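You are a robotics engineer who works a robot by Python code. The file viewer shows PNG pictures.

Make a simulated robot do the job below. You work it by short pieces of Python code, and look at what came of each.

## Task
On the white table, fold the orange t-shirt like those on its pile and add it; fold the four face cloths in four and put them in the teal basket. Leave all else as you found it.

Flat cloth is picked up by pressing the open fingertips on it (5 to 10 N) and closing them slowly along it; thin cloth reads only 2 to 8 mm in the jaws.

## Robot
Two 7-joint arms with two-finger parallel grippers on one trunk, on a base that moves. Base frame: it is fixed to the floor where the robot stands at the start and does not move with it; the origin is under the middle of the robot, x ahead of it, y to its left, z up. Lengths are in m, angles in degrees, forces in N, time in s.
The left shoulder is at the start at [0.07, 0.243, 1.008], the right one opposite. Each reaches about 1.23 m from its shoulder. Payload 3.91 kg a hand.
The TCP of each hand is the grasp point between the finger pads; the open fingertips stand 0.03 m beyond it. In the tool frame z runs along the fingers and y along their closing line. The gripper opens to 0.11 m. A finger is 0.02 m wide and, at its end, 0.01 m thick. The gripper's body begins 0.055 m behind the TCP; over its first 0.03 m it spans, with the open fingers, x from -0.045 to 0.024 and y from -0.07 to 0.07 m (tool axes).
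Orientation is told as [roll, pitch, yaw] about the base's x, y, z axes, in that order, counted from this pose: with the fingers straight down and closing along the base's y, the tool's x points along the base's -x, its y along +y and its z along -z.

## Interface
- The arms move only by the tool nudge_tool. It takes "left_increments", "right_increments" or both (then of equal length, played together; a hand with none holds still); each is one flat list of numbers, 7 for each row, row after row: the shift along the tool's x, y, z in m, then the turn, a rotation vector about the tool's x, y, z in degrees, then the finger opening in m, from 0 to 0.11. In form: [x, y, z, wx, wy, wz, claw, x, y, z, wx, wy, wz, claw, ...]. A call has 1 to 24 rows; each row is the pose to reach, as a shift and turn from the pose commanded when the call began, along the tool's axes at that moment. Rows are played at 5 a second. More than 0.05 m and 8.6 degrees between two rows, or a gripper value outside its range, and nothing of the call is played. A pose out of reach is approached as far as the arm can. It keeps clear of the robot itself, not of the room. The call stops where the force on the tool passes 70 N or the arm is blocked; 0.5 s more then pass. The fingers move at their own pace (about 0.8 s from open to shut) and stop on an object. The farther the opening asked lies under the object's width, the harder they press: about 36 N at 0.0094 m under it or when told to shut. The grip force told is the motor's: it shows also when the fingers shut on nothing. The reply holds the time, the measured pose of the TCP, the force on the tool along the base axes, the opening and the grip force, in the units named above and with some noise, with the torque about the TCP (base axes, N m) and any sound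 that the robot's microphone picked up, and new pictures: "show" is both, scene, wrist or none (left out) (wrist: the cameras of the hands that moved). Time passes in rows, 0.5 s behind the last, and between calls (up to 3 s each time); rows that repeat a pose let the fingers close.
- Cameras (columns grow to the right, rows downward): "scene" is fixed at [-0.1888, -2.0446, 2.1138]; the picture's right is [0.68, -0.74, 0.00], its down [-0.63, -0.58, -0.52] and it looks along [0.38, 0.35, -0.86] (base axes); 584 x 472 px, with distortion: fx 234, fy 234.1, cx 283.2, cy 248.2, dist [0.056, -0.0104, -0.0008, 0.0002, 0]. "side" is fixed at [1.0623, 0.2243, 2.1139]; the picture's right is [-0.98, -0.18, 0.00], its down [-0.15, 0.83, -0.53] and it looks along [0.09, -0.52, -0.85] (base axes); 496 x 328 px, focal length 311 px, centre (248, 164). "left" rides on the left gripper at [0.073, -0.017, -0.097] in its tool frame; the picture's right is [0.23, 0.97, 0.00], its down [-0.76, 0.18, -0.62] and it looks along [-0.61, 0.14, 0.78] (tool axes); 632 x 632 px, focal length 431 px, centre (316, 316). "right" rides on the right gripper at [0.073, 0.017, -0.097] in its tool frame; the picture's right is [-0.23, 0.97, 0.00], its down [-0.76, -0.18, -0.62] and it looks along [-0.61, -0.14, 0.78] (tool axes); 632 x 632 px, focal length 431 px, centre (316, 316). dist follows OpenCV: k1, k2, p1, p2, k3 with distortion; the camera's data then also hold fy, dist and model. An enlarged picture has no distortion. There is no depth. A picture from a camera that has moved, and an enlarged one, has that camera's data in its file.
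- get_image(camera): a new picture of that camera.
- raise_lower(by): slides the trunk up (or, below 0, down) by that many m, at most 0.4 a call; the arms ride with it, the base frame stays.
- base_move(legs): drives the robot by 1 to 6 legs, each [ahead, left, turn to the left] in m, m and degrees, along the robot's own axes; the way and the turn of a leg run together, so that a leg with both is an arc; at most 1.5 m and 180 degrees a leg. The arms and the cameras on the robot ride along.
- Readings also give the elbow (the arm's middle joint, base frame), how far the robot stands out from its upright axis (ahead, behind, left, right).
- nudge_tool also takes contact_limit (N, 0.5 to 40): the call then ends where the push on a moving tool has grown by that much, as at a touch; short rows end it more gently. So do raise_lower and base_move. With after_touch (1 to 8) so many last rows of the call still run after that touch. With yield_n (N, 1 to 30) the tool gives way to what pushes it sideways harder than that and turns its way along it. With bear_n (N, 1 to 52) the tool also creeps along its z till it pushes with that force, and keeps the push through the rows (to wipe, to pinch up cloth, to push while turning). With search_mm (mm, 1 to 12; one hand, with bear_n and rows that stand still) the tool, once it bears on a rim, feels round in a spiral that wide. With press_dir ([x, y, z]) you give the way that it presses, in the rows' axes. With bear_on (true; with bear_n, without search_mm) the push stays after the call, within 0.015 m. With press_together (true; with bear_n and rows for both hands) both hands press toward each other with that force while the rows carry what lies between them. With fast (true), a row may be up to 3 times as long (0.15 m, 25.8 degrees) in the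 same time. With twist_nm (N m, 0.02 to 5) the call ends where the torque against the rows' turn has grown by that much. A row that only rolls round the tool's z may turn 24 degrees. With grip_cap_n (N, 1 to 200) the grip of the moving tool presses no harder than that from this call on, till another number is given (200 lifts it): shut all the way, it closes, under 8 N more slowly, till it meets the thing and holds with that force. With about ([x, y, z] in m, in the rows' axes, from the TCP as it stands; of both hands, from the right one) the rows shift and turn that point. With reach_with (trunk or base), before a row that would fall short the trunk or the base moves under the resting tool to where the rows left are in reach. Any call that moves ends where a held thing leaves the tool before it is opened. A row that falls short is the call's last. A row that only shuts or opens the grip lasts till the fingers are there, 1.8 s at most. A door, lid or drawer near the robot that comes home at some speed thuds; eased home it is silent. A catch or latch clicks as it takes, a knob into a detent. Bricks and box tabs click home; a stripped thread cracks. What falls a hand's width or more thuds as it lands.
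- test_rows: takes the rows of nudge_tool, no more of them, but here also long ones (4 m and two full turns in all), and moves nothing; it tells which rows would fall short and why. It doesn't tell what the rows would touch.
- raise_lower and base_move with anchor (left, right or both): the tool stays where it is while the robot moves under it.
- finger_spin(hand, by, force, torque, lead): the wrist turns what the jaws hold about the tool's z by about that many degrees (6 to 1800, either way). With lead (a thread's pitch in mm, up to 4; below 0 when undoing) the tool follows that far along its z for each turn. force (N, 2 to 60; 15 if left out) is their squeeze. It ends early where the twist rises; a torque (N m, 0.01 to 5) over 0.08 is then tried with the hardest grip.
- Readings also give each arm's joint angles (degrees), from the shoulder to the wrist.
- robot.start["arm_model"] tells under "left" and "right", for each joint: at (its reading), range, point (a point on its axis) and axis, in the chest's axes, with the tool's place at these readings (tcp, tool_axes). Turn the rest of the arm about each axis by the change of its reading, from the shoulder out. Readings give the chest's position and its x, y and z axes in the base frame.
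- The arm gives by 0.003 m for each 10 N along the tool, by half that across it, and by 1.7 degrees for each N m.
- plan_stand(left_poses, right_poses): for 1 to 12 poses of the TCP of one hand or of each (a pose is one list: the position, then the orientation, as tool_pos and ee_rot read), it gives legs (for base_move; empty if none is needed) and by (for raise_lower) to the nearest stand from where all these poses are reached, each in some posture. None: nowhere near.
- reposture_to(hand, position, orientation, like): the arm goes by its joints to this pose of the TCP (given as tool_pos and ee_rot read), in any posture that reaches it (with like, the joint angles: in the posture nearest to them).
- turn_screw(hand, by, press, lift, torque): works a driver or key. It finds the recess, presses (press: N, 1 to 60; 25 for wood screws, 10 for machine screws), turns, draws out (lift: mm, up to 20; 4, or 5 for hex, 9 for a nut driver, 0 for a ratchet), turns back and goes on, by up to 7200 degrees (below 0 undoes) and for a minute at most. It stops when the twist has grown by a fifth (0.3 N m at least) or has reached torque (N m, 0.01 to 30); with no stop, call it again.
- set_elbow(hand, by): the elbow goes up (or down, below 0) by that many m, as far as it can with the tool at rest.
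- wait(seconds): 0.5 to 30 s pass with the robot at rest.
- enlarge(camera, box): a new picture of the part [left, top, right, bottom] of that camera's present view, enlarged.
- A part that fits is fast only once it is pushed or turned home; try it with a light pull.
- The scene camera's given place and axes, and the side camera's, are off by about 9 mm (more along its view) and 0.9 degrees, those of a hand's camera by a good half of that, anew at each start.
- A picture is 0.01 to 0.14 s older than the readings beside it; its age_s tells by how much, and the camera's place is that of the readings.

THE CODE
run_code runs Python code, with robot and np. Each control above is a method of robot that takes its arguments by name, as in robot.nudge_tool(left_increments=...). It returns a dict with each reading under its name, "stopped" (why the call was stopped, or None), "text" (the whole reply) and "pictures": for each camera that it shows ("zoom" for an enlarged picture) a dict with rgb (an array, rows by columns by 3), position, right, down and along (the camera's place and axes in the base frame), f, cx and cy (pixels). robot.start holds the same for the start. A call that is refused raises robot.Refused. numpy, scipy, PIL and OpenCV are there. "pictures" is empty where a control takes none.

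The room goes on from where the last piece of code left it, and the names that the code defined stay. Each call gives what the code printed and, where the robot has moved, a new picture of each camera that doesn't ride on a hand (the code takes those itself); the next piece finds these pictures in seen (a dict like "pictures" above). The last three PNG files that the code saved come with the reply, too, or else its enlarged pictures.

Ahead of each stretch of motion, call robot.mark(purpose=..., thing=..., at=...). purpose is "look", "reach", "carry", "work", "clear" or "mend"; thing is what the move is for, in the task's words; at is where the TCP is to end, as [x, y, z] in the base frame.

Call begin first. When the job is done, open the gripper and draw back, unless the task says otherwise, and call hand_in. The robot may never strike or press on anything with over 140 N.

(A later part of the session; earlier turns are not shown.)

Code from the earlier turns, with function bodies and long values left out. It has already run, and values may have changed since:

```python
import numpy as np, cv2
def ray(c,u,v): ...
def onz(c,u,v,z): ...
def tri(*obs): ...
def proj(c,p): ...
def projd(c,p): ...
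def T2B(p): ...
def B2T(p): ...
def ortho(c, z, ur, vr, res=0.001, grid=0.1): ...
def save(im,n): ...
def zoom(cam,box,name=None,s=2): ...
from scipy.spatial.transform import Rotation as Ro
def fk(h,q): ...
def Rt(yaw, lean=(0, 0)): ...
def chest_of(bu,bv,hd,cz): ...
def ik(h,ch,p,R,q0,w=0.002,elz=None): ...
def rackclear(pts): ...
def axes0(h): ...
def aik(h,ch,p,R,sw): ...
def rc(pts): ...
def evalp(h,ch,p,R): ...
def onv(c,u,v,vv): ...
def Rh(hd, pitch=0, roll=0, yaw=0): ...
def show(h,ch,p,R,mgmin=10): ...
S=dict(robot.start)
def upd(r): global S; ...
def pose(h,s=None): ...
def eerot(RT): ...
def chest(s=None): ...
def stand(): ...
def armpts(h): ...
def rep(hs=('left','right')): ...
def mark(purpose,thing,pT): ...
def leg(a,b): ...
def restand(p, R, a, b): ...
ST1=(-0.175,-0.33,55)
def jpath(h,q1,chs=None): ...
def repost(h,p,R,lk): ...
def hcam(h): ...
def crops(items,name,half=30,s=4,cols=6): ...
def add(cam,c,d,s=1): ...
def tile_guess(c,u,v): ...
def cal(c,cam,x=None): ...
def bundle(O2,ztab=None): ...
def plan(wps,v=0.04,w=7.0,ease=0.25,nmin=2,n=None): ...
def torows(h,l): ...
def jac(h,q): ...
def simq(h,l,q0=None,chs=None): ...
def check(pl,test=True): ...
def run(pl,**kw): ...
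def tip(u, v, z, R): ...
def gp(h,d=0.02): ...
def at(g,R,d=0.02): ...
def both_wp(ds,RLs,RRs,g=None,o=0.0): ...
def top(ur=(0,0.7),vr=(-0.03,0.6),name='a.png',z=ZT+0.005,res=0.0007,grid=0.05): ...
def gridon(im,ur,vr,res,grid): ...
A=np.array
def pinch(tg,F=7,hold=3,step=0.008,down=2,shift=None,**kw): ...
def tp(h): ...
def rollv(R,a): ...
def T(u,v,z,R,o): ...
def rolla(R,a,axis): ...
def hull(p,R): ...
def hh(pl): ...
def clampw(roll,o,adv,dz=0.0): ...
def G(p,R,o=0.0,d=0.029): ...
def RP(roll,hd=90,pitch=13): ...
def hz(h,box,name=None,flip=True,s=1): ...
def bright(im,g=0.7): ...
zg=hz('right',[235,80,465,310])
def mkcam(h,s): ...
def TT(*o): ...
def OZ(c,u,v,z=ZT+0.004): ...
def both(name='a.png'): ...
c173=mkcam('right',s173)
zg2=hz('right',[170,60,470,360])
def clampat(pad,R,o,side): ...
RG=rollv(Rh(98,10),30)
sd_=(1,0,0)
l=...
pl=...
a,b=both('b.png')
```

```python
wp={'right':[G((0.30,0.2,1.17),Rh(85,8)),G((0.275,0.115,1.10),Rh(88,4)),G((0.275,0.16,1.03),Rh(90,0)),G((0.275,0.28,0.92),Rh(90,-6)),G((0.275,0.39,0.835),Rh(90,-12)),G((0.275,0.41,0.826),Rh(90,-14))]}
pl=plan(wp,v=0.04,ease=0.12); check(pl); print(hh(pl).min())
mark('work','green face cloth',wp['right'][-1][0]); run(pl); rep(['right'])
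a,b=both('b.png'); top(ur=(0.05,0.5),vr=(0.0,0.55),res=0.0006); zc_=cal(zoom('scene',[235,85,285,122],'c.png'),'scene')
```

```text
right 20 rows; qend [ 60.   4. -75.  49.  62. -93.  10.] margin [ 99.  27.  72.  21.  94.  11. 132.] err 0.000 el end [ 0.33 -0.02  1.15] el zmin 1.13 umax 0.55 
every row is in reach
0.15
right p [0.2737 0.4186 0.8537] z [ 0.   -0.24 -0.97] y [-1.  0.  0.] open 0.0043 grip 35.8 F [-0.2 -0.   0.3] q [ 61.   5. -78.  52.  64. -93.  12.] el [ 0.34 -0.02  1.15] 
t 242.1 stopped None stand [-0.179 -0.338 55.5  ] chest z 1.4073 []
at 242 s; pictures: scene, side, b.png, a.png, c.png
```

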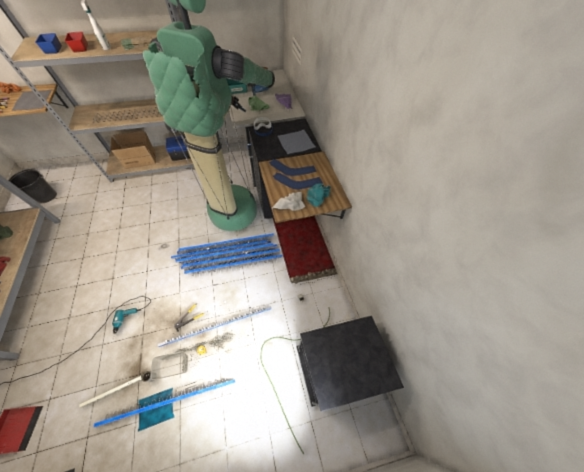

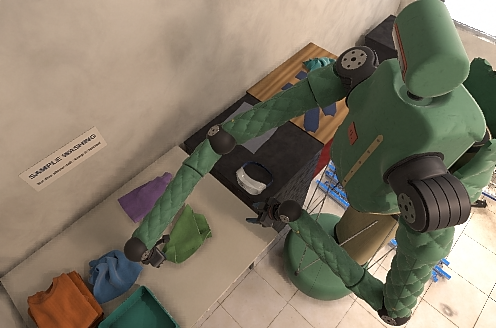

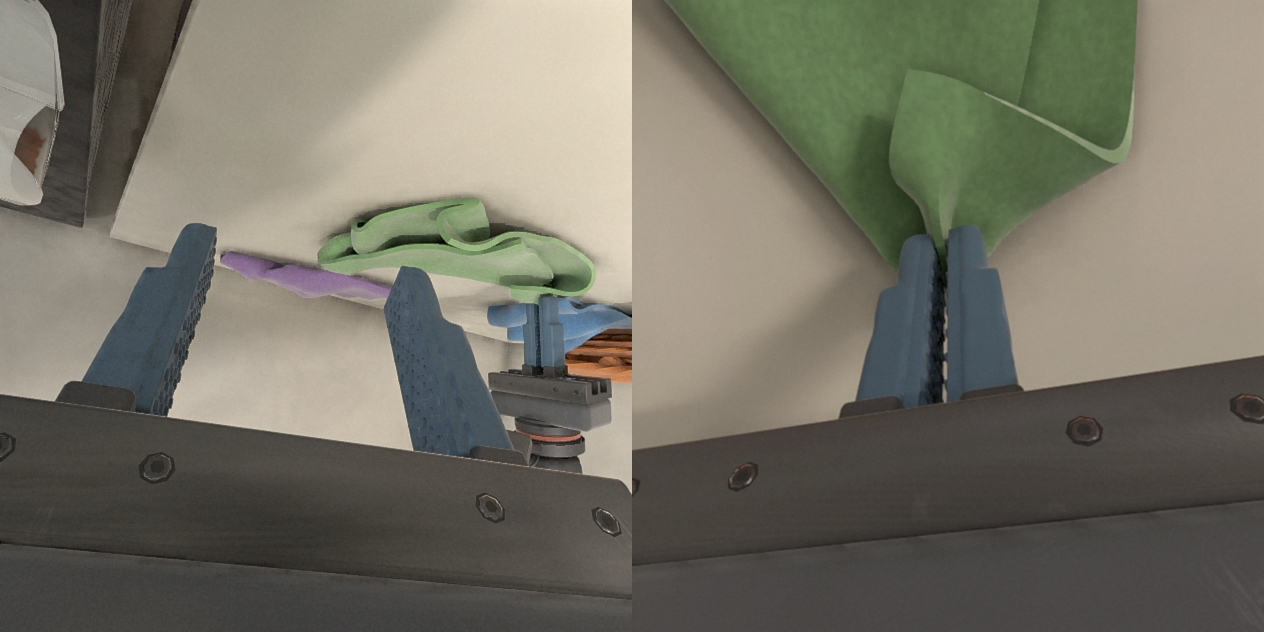

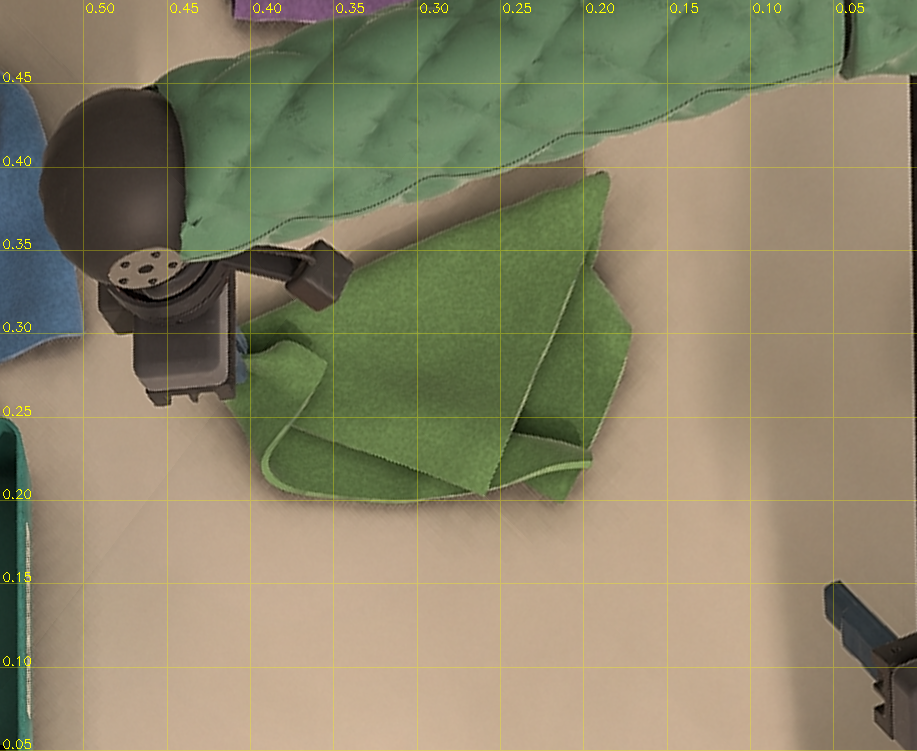

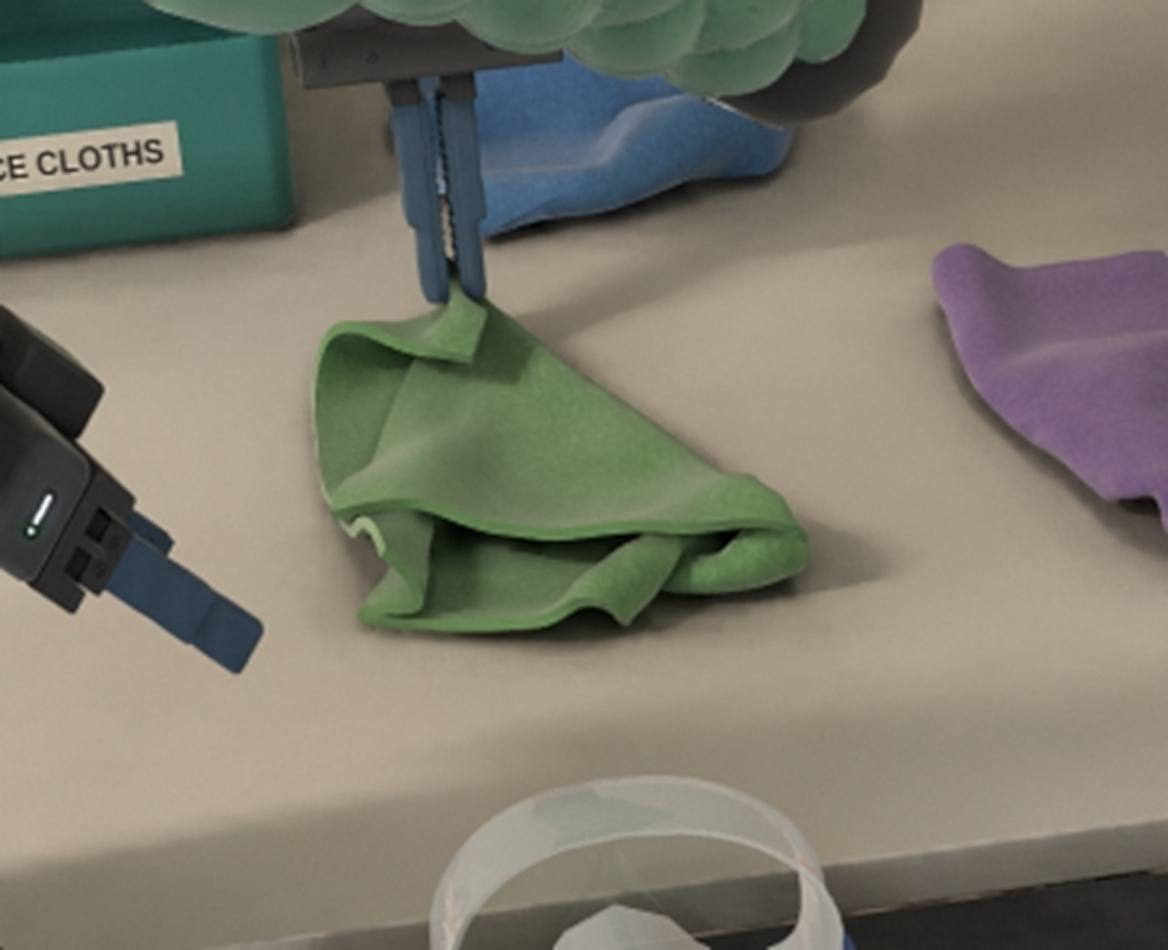

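```python
p,R=pose('right')
mark('clear','green face cloth',p+[0,0,0.05])
run({'right':[(p,R,0.016),(p+[0,0.002,0.004],R,0.026),(p+[0,0.006,0.02],R,0.028),(p+[0.002,0.008,0.045],R,0.028)]})
def lean(hd,pitch,roll): return Rh(hd,pitch,roll)
def Rpoint(az,tilt,camside,twist=0):
    """fingers point toward azimuth az, tilted from vertical by tilt; closing axis in that vertical plane; camside=+1: camera to the left of the pointing direction"""
    hd=az-90*camside
    R=Rh(hd,twist); axis=A([-np.sin(np.radians(az)),np.cos(np.radians(az)),0])
    return Ro.from_rotvec(-np.radians(tilt)*axis).as_matrix()@R
RL=Rpoint(-5,40,-1); RR=Rpoint(135,35,1)
print(RL[:,2],RL[:,0],RR[:,2],RR[:,0])
wp={'left':[G((0.13,0.16,0.92),Rh(50,25,-20),0.045),G((0.14,0.26,0.885),RL,0.04)],'right':[G((0.31,0.39,0.92),Rh(70,0,5),0.035),G((0.335,0.32,0.90),RR,0.04)]}
pl=plan(wp,v=0.04); check(pl); print(hh(pl).min())
mark('reach','green face cloth',wp['left'][-1][0]); run(pl); rep()
a,b=both('b.png'); zs_=cal(zoom('side',[145,195,235,275],'a.png'),'side'); zc_=cal(zoom('scene',[240,88,280,118],'c.png'),'scene')
```

```text
[ 0.6403 -0.056  -0.766 ] [-0.0872 -0.9962  0.    ] [-0.4056  0.4056 -0.8192] [-0.7071 -0.7071 -0.    ]
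left 14 rows; qend [  3.   4.  -8. 113.  34. -88.  46.] margin [ 62.  27. 105.  11. 130.  25. 126.] err 0.000 el end [-0.33 -0.06  0.87] el zmin 0.87 umax -0.33 clr 0.32
right 14 rows; qend [ 43.  30. -54.  87.  73. -66.  48.] margin [107.  29.  70.  52.  91.  20. 124.] err 0.000 el end [ 0.46 -0.27  1.07] el zmin 1.07 umax 0.46 
every row is in reach
0.126
left p [0.1216 0.2613 0.9082] z [ 0.64 -0.05 -0.77] y [-0.76  0.07 -0.64] open 0.0391 grip 0.1 F [ 0.3  0.9 -0.7] q [  3.   5.  -8. 114.  35. -88.  46.] el [-0.33 -0.06  0.87] clr 0.32
right p [0.3465 0.3085 0.9229] z [-0.41  0.41 -0.82] y [-0.58  0.58  0.58] open 0.0387 grip 0.1 F [-0.5  1.1  0.4] q [ 43.  30. -54.  88.  72. -67.  49.] el [ 0.46 -0.27  1.07] 
t 253.4 stopped None stand [-0.179 -0.338 55.5  ] chest z 1.408 []
at 253 s; pictures: scene, side, b.png, a.png, c.png
```

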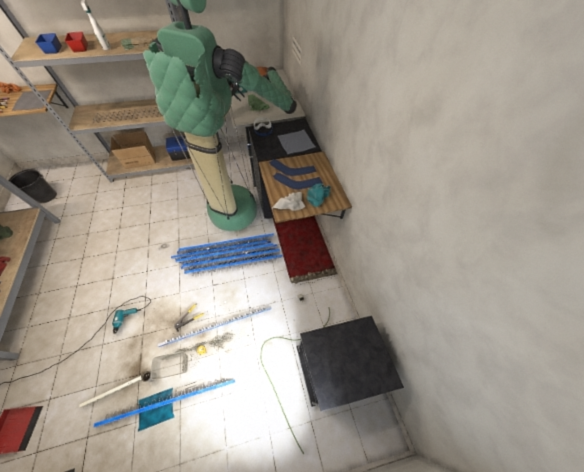

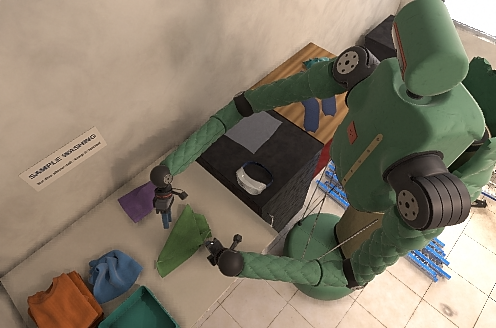

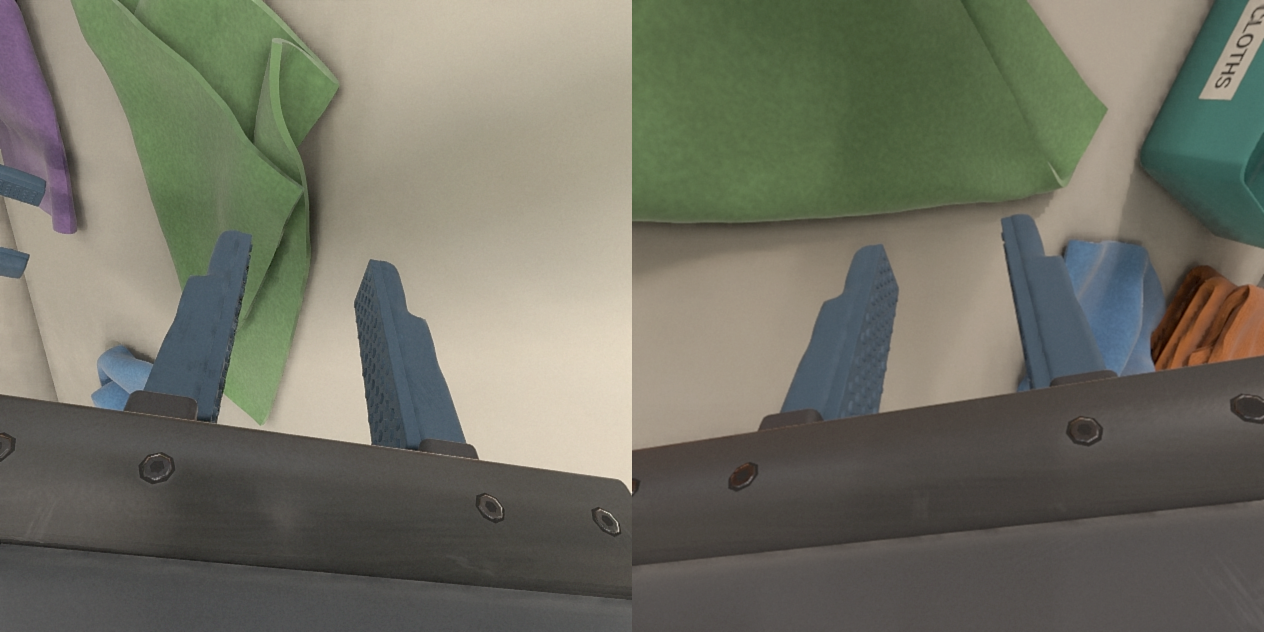

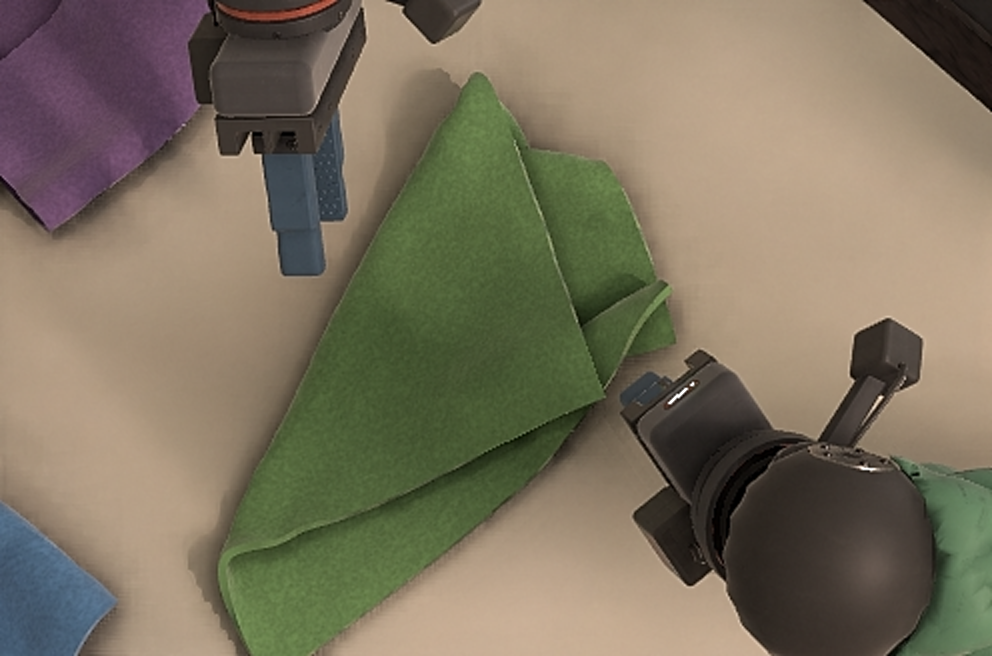

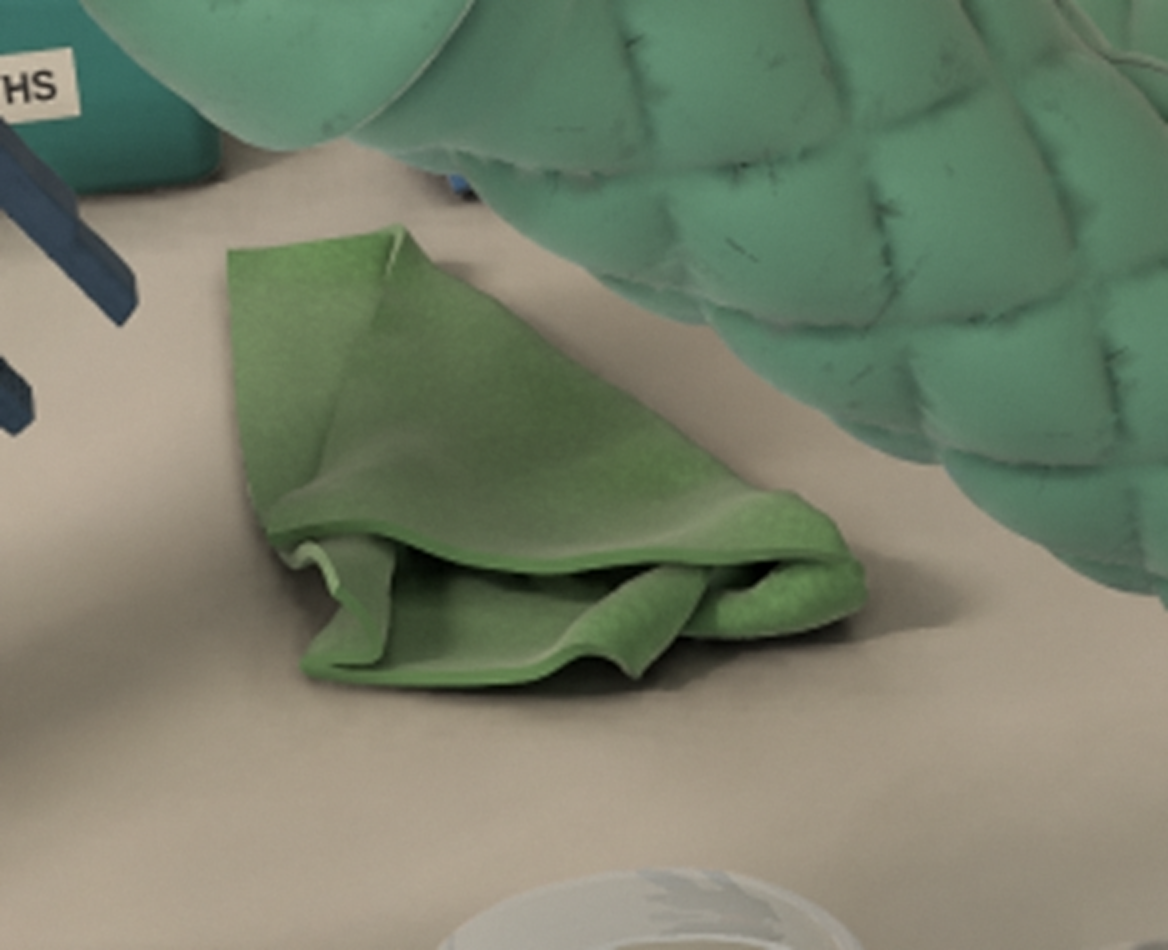

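```python
zl=hz('left',[200,10,400,260]); save(bright(zl['rgb']),'a.png')
print('D',TT((zs_,604/2,399/2),(zc_,268/2,533/2),(a,303,190)))
print('B',TT((zs_,668/2,286/2),(zc_,338/2,588/2),(a,274,41)))
print('A',TT((zc_,228/2,249/2),(a,264,424),(b,1107-632,107)))
print('C?',TT((zs_,676/2,342/2),(zc_,303/2,668/2),(a,339,86)))
print('fold end',TT((zs_,478/2,75/2),(zc_,862/2,570/2)))
print('apex',TT((zs_,228/2,555/2),(zc_,398/2,229/2),(b,1062-632,186)))
print('DC mid',TT((zs_,581/2,325/2),(a,250,143)))
```

```text
D (array([0.1964, 0.2622, 0.8216]), [0.0003, 0.0005, 0.0004])
B (array([0.2126, 0.2005, 0.8351]), [0.001, 0.0016, 0.0007])
A (array([0.2118, 0.4681, 0.8082]), [0.001, 0.0011, 0.0001])
C? (array([0.1984, 0.2136, 0.8033]), [0.0007, 0.0006, 0.0009])
fold end (array([0.3844, 0.1906, 0.8249]), [0.0002, 0.0002])
apex (array([0.2718, 0.4478, 0.8198]), [0.0007, 0.0017, 0.0016])
DC mid (array([0.2318, 0.2468, 0.828 ]), [0.0015, 0.0015])
at 253 s; pictures: a.png
```

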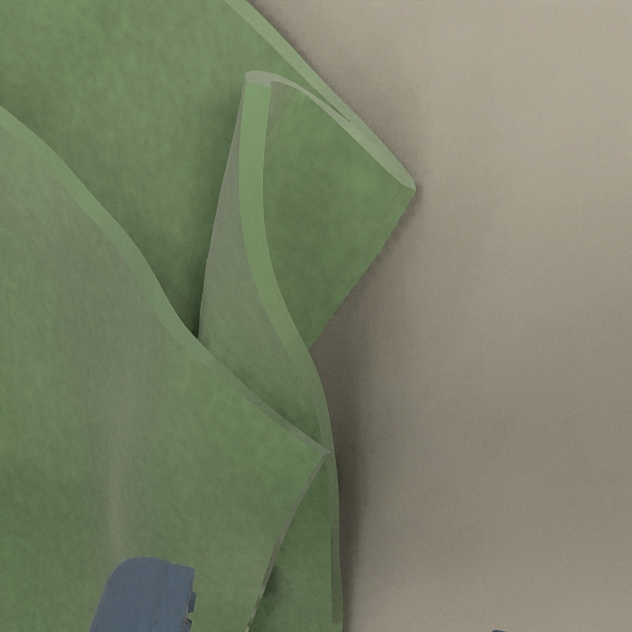

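```python
RLw=Rh(0,70); RR=Rpoint(0,24,-1)
wp={'left':[G((0.09,0.29,0.91),Rh(50,45,-25),0.045),G((0.05,0.31,0.935),Rh(10,65),0.045),G((0.04,0.31,0.94),RLw,0.045),G((0.04,0.31,0.94),RLw,0.045)],
    'right':[G((0.31,0.27,0.91),Rh(65,0,15),0.03),G((0.25,0.22,0.90),Rh(85,0,-5),0.026),G((0.205,0.212,0.875),RR,0.026),G((0.207,0.213,0.852),RR,0.026)]}
pl=plan(wp,v=0.04,w=7.5); check(pl); print(hh(pl).min())
mark('reach','green face cloth',(0.21,0.214,0.845)); run(pl); rep()
a,b=both('b.png'); zr=hz('right',[200,130,420,350]); save(bright(zr['rgb']),'a.png')
```

```text
left 19 rows; qend [ -0.  45. -23. 115.  82. -32. -45.] margin [ 63.  28. 124.  24.  82.  28. 127.] err 0.000 el end [-0.62  0.1   1.01] el zmin 0.87 umax -0.33 clr 0.18
right 19 rows; qend [  56.   22.  -88.  101.   39. -101.   44.] margin [109.  45.  59.  41.  91.  12. 124.] err 0.000 el end [ 0.44 -0.16  1.12] el zmin 1.07 umax 0.49 
every row is in reach
0.042
left p [0.0127 0.31   0.9497] z [ 0.94  0.   -0.34] y [-0.  1. -0.] open 0.045 grip 0.1 F [ 1.1  1.7 -0.7] q [ -1.  44. -22. 116.  81. -32. -44.] el [-0.62  0.09  1.01] clr 0.18
right p [0.1964 0.2125 0.8783] z [ 0.41  0.   -0.91] y [-0.91 -0.   -0.41] open 0.026 grip 0.0 F [-0.2 -0.2 -0.7] q [  56.   23.  -88.  102.   39. -102.   44.] el [ 0.45 -0.16  1.12] 
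t 258.4 stopped None stand [-0.179 -0.338 55.5  ] chest z 1.4083 []
at 258 s; pictures: scene, side, b.png, a.png
```

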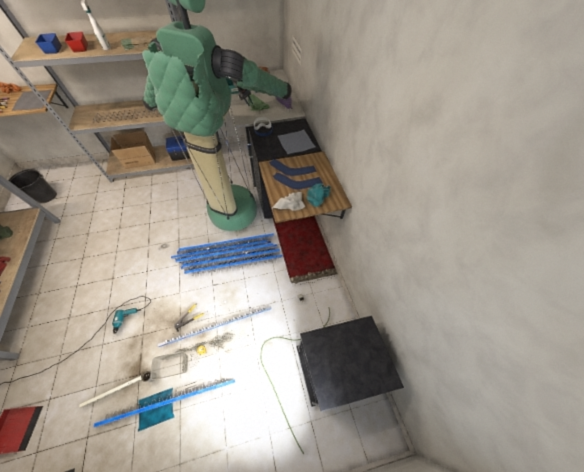

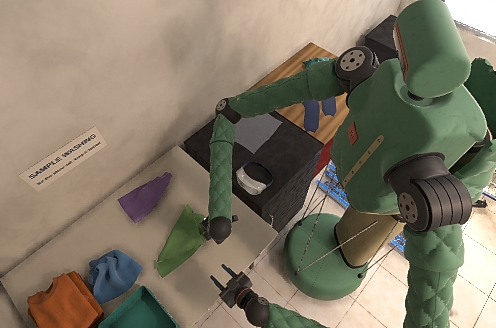

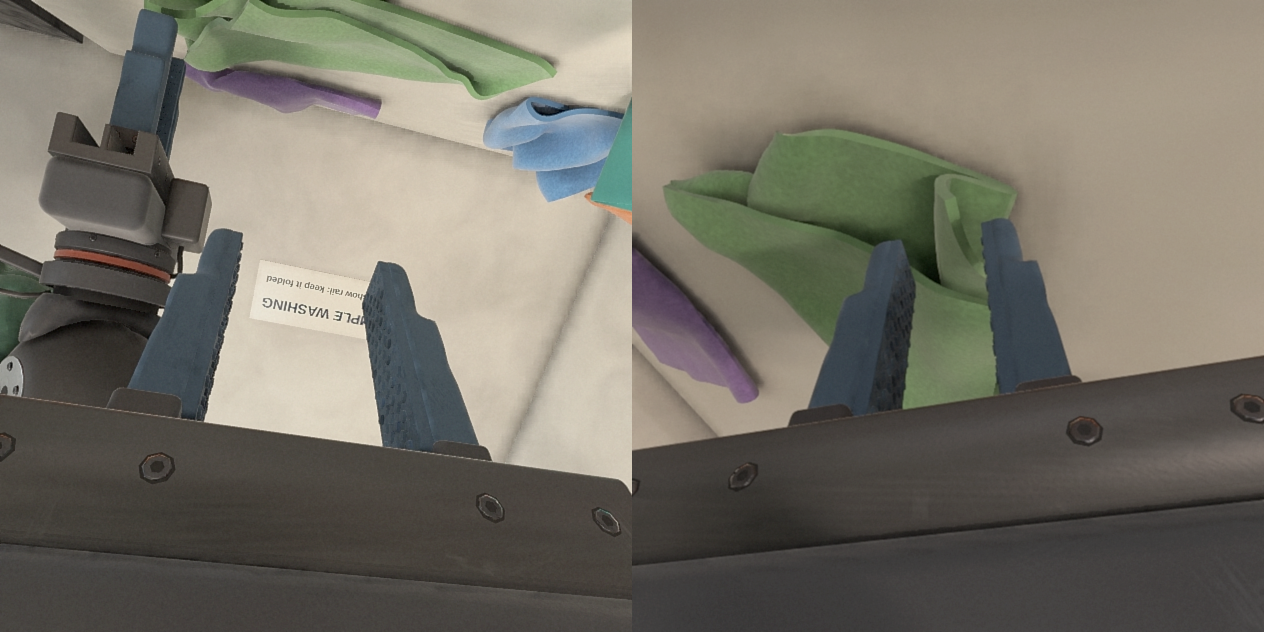

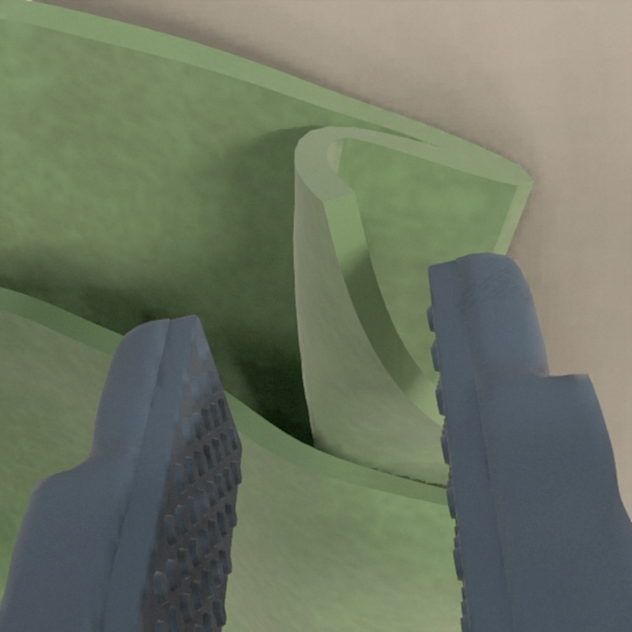

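```python
g=A([0.2225,0.213,0.8185])
def close_rows(p,R,o,n=3): return [(p,R,oo) for oo in np.linspace(o,0,n+1)[1:-1] if oo>0.007]+[(p,R,0.0)]*3
l=[G(g-RR[:,2]*0.02,RR,0.026),G(g-RR[:,2]*0.007,RR,0.026),G(g,RR,0.026),G(g,RR,0.026)]+close_rows(at(g,RR,0.029),RR,0.026)
run({'right':l}); rep(['right'])
if S['right_opening']>0.0008:
    wp={'right':[G((0.225,0.22,0.87),Rpoint(0,15,-1)),G((0.26,0.26,1.02),Rh(115,3,-3)),G((0.29,0.29,1.15),Rh(160,10)),G((0.30,0.30,1.18),Rh(180,14))]}
    pl=plan(wp,v=0.035,w=7); check(pl); print(hh(pl).min())
    mark('work','green face cloth',wp['right'][-1][0]); run(pl); rep(['right'])
a,b=both('b.png'); zs_=cal(zoom('side',[110,170,230,280],'a.png'),'side'); zc_=cal(zoom('scene',[228,50,288,115],'c.png'),'scene')
```

```text
right p [0.2105 0.2133 0.8448] z [ 0.41  0.01 -0.91] y [-0.91  0.   -0.41] open 0.0028 grip 26.5 F [ 0.1  0.1 -0.5] q [ 55.  23. -90.  99.  38. -98.  44.] el [ 0.44 -0.17  1.12] 
t 265.3 stopped None stand [-0.179 -0.338 55.4  ] chest z 1.408 []
right 20 rows; qend [ 75.  30. -70.  93.  90. -96. -63.] margin [ 95.  47.  58.  40.  74.  18. 109.] err 0.000 el end [ 0.52 -0.16  1.29] el zmin 1.12 umax 0.53 
every row is in reach
0.063
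right p [0.3081 0.3009 1.2079] z [-0.25  0.   -0.97] y [-0. -1. -0.] open 0.0028 grip 26.4 F [-0.6  0.7 -0.4] q [ 74.  30. -69.  95.  90. -97. -62.] el [ 0.53 -0.16  1.29] 
t 269.7 stopped None stand [-0.179 -0.338 55.4  ] chest z 1.4082 []
at 271 s; pictures: scene, side, b.png, a.png, c.png
```

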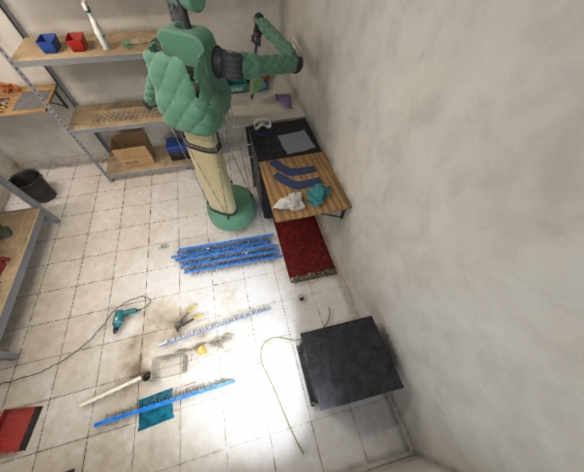

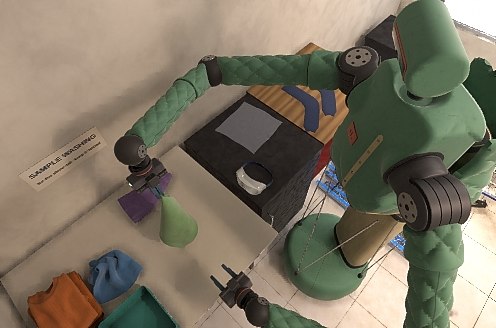

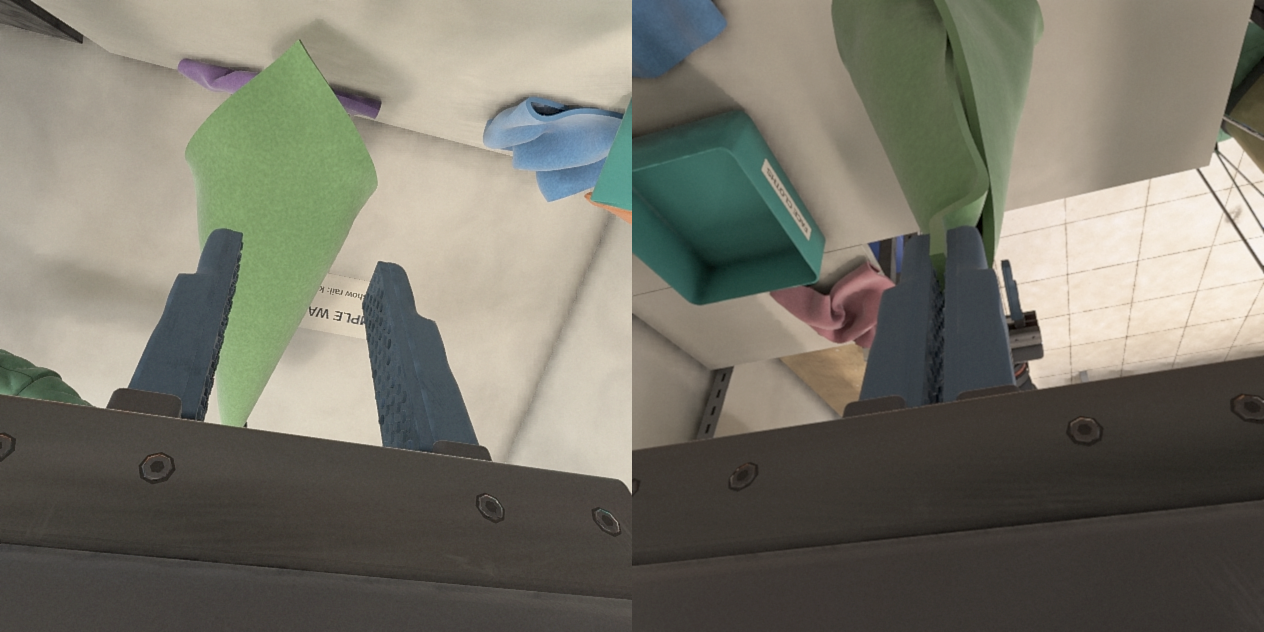

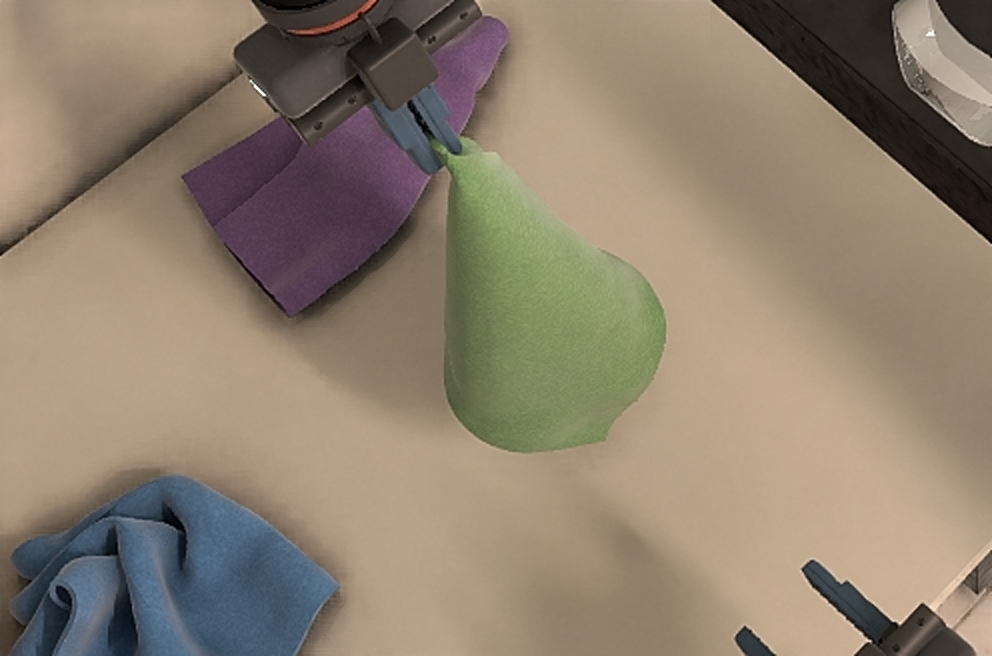

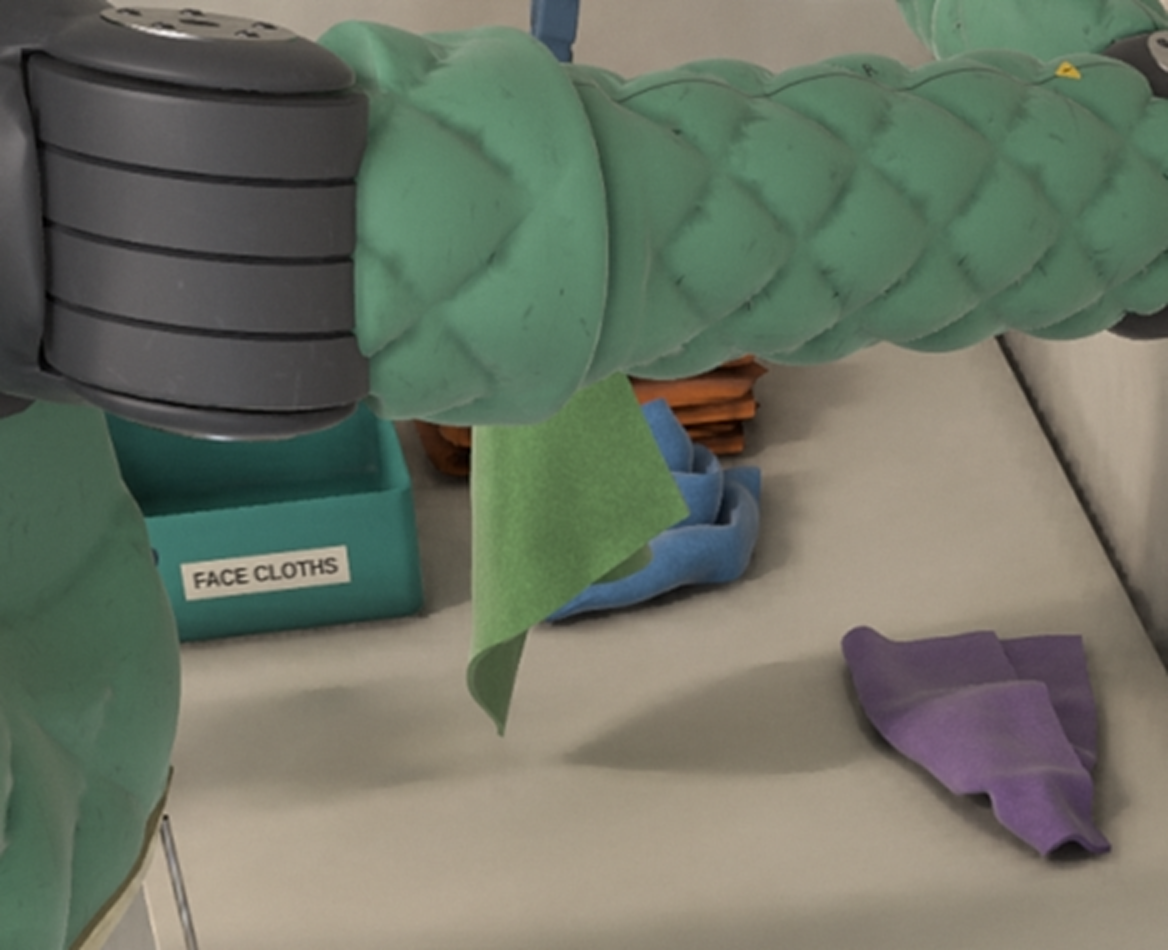

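```python
wp={'right':[G((0.305,0.295,1.18),Rh(90,4,4)),G((0.31,0.29,1.175),Rh(0,-8))]}
pl=plan(wp,v=0.035,w=8,ease=0.15); check(pl)
mark('work','green face cloth',wp['right'][-1][0]); run(pl); rep(['right'])
a,b=both('b.png'); zs_=cal(zoom('side',[125,180,225,265],'a.png'),'side'); zc_=cal(zoom('scene',[235,65,280,110],'c.png'),'scene')
```

```text
right 26 rows; qend [  70.   29.  -65.   96.   81. -103.  118.] margin [96. 52. 77. 46. 75. 12. 54.] err 0.000 el end [ 0.52 -0.16  1.26] el zmin 1.26 umax 0.53 
every row is in reach
right p [0.3142 0.2895 1.2044] z [-0.14  0.   -0.99] y [-0.    1.    0.01] open 0.0028 grip 26.2 F [-0.8  0.8 -0.3] q [  73.   30.  -68.   97.   84. -100.  119.] el [ 0.53 -0.16  1.28] 
t 279.7 stopped None stand [-0.179 -0.338 55.4  ] chest z 1.4089 []
at 281 s; pictures: scene, side, b.png, a.png, c.png
```

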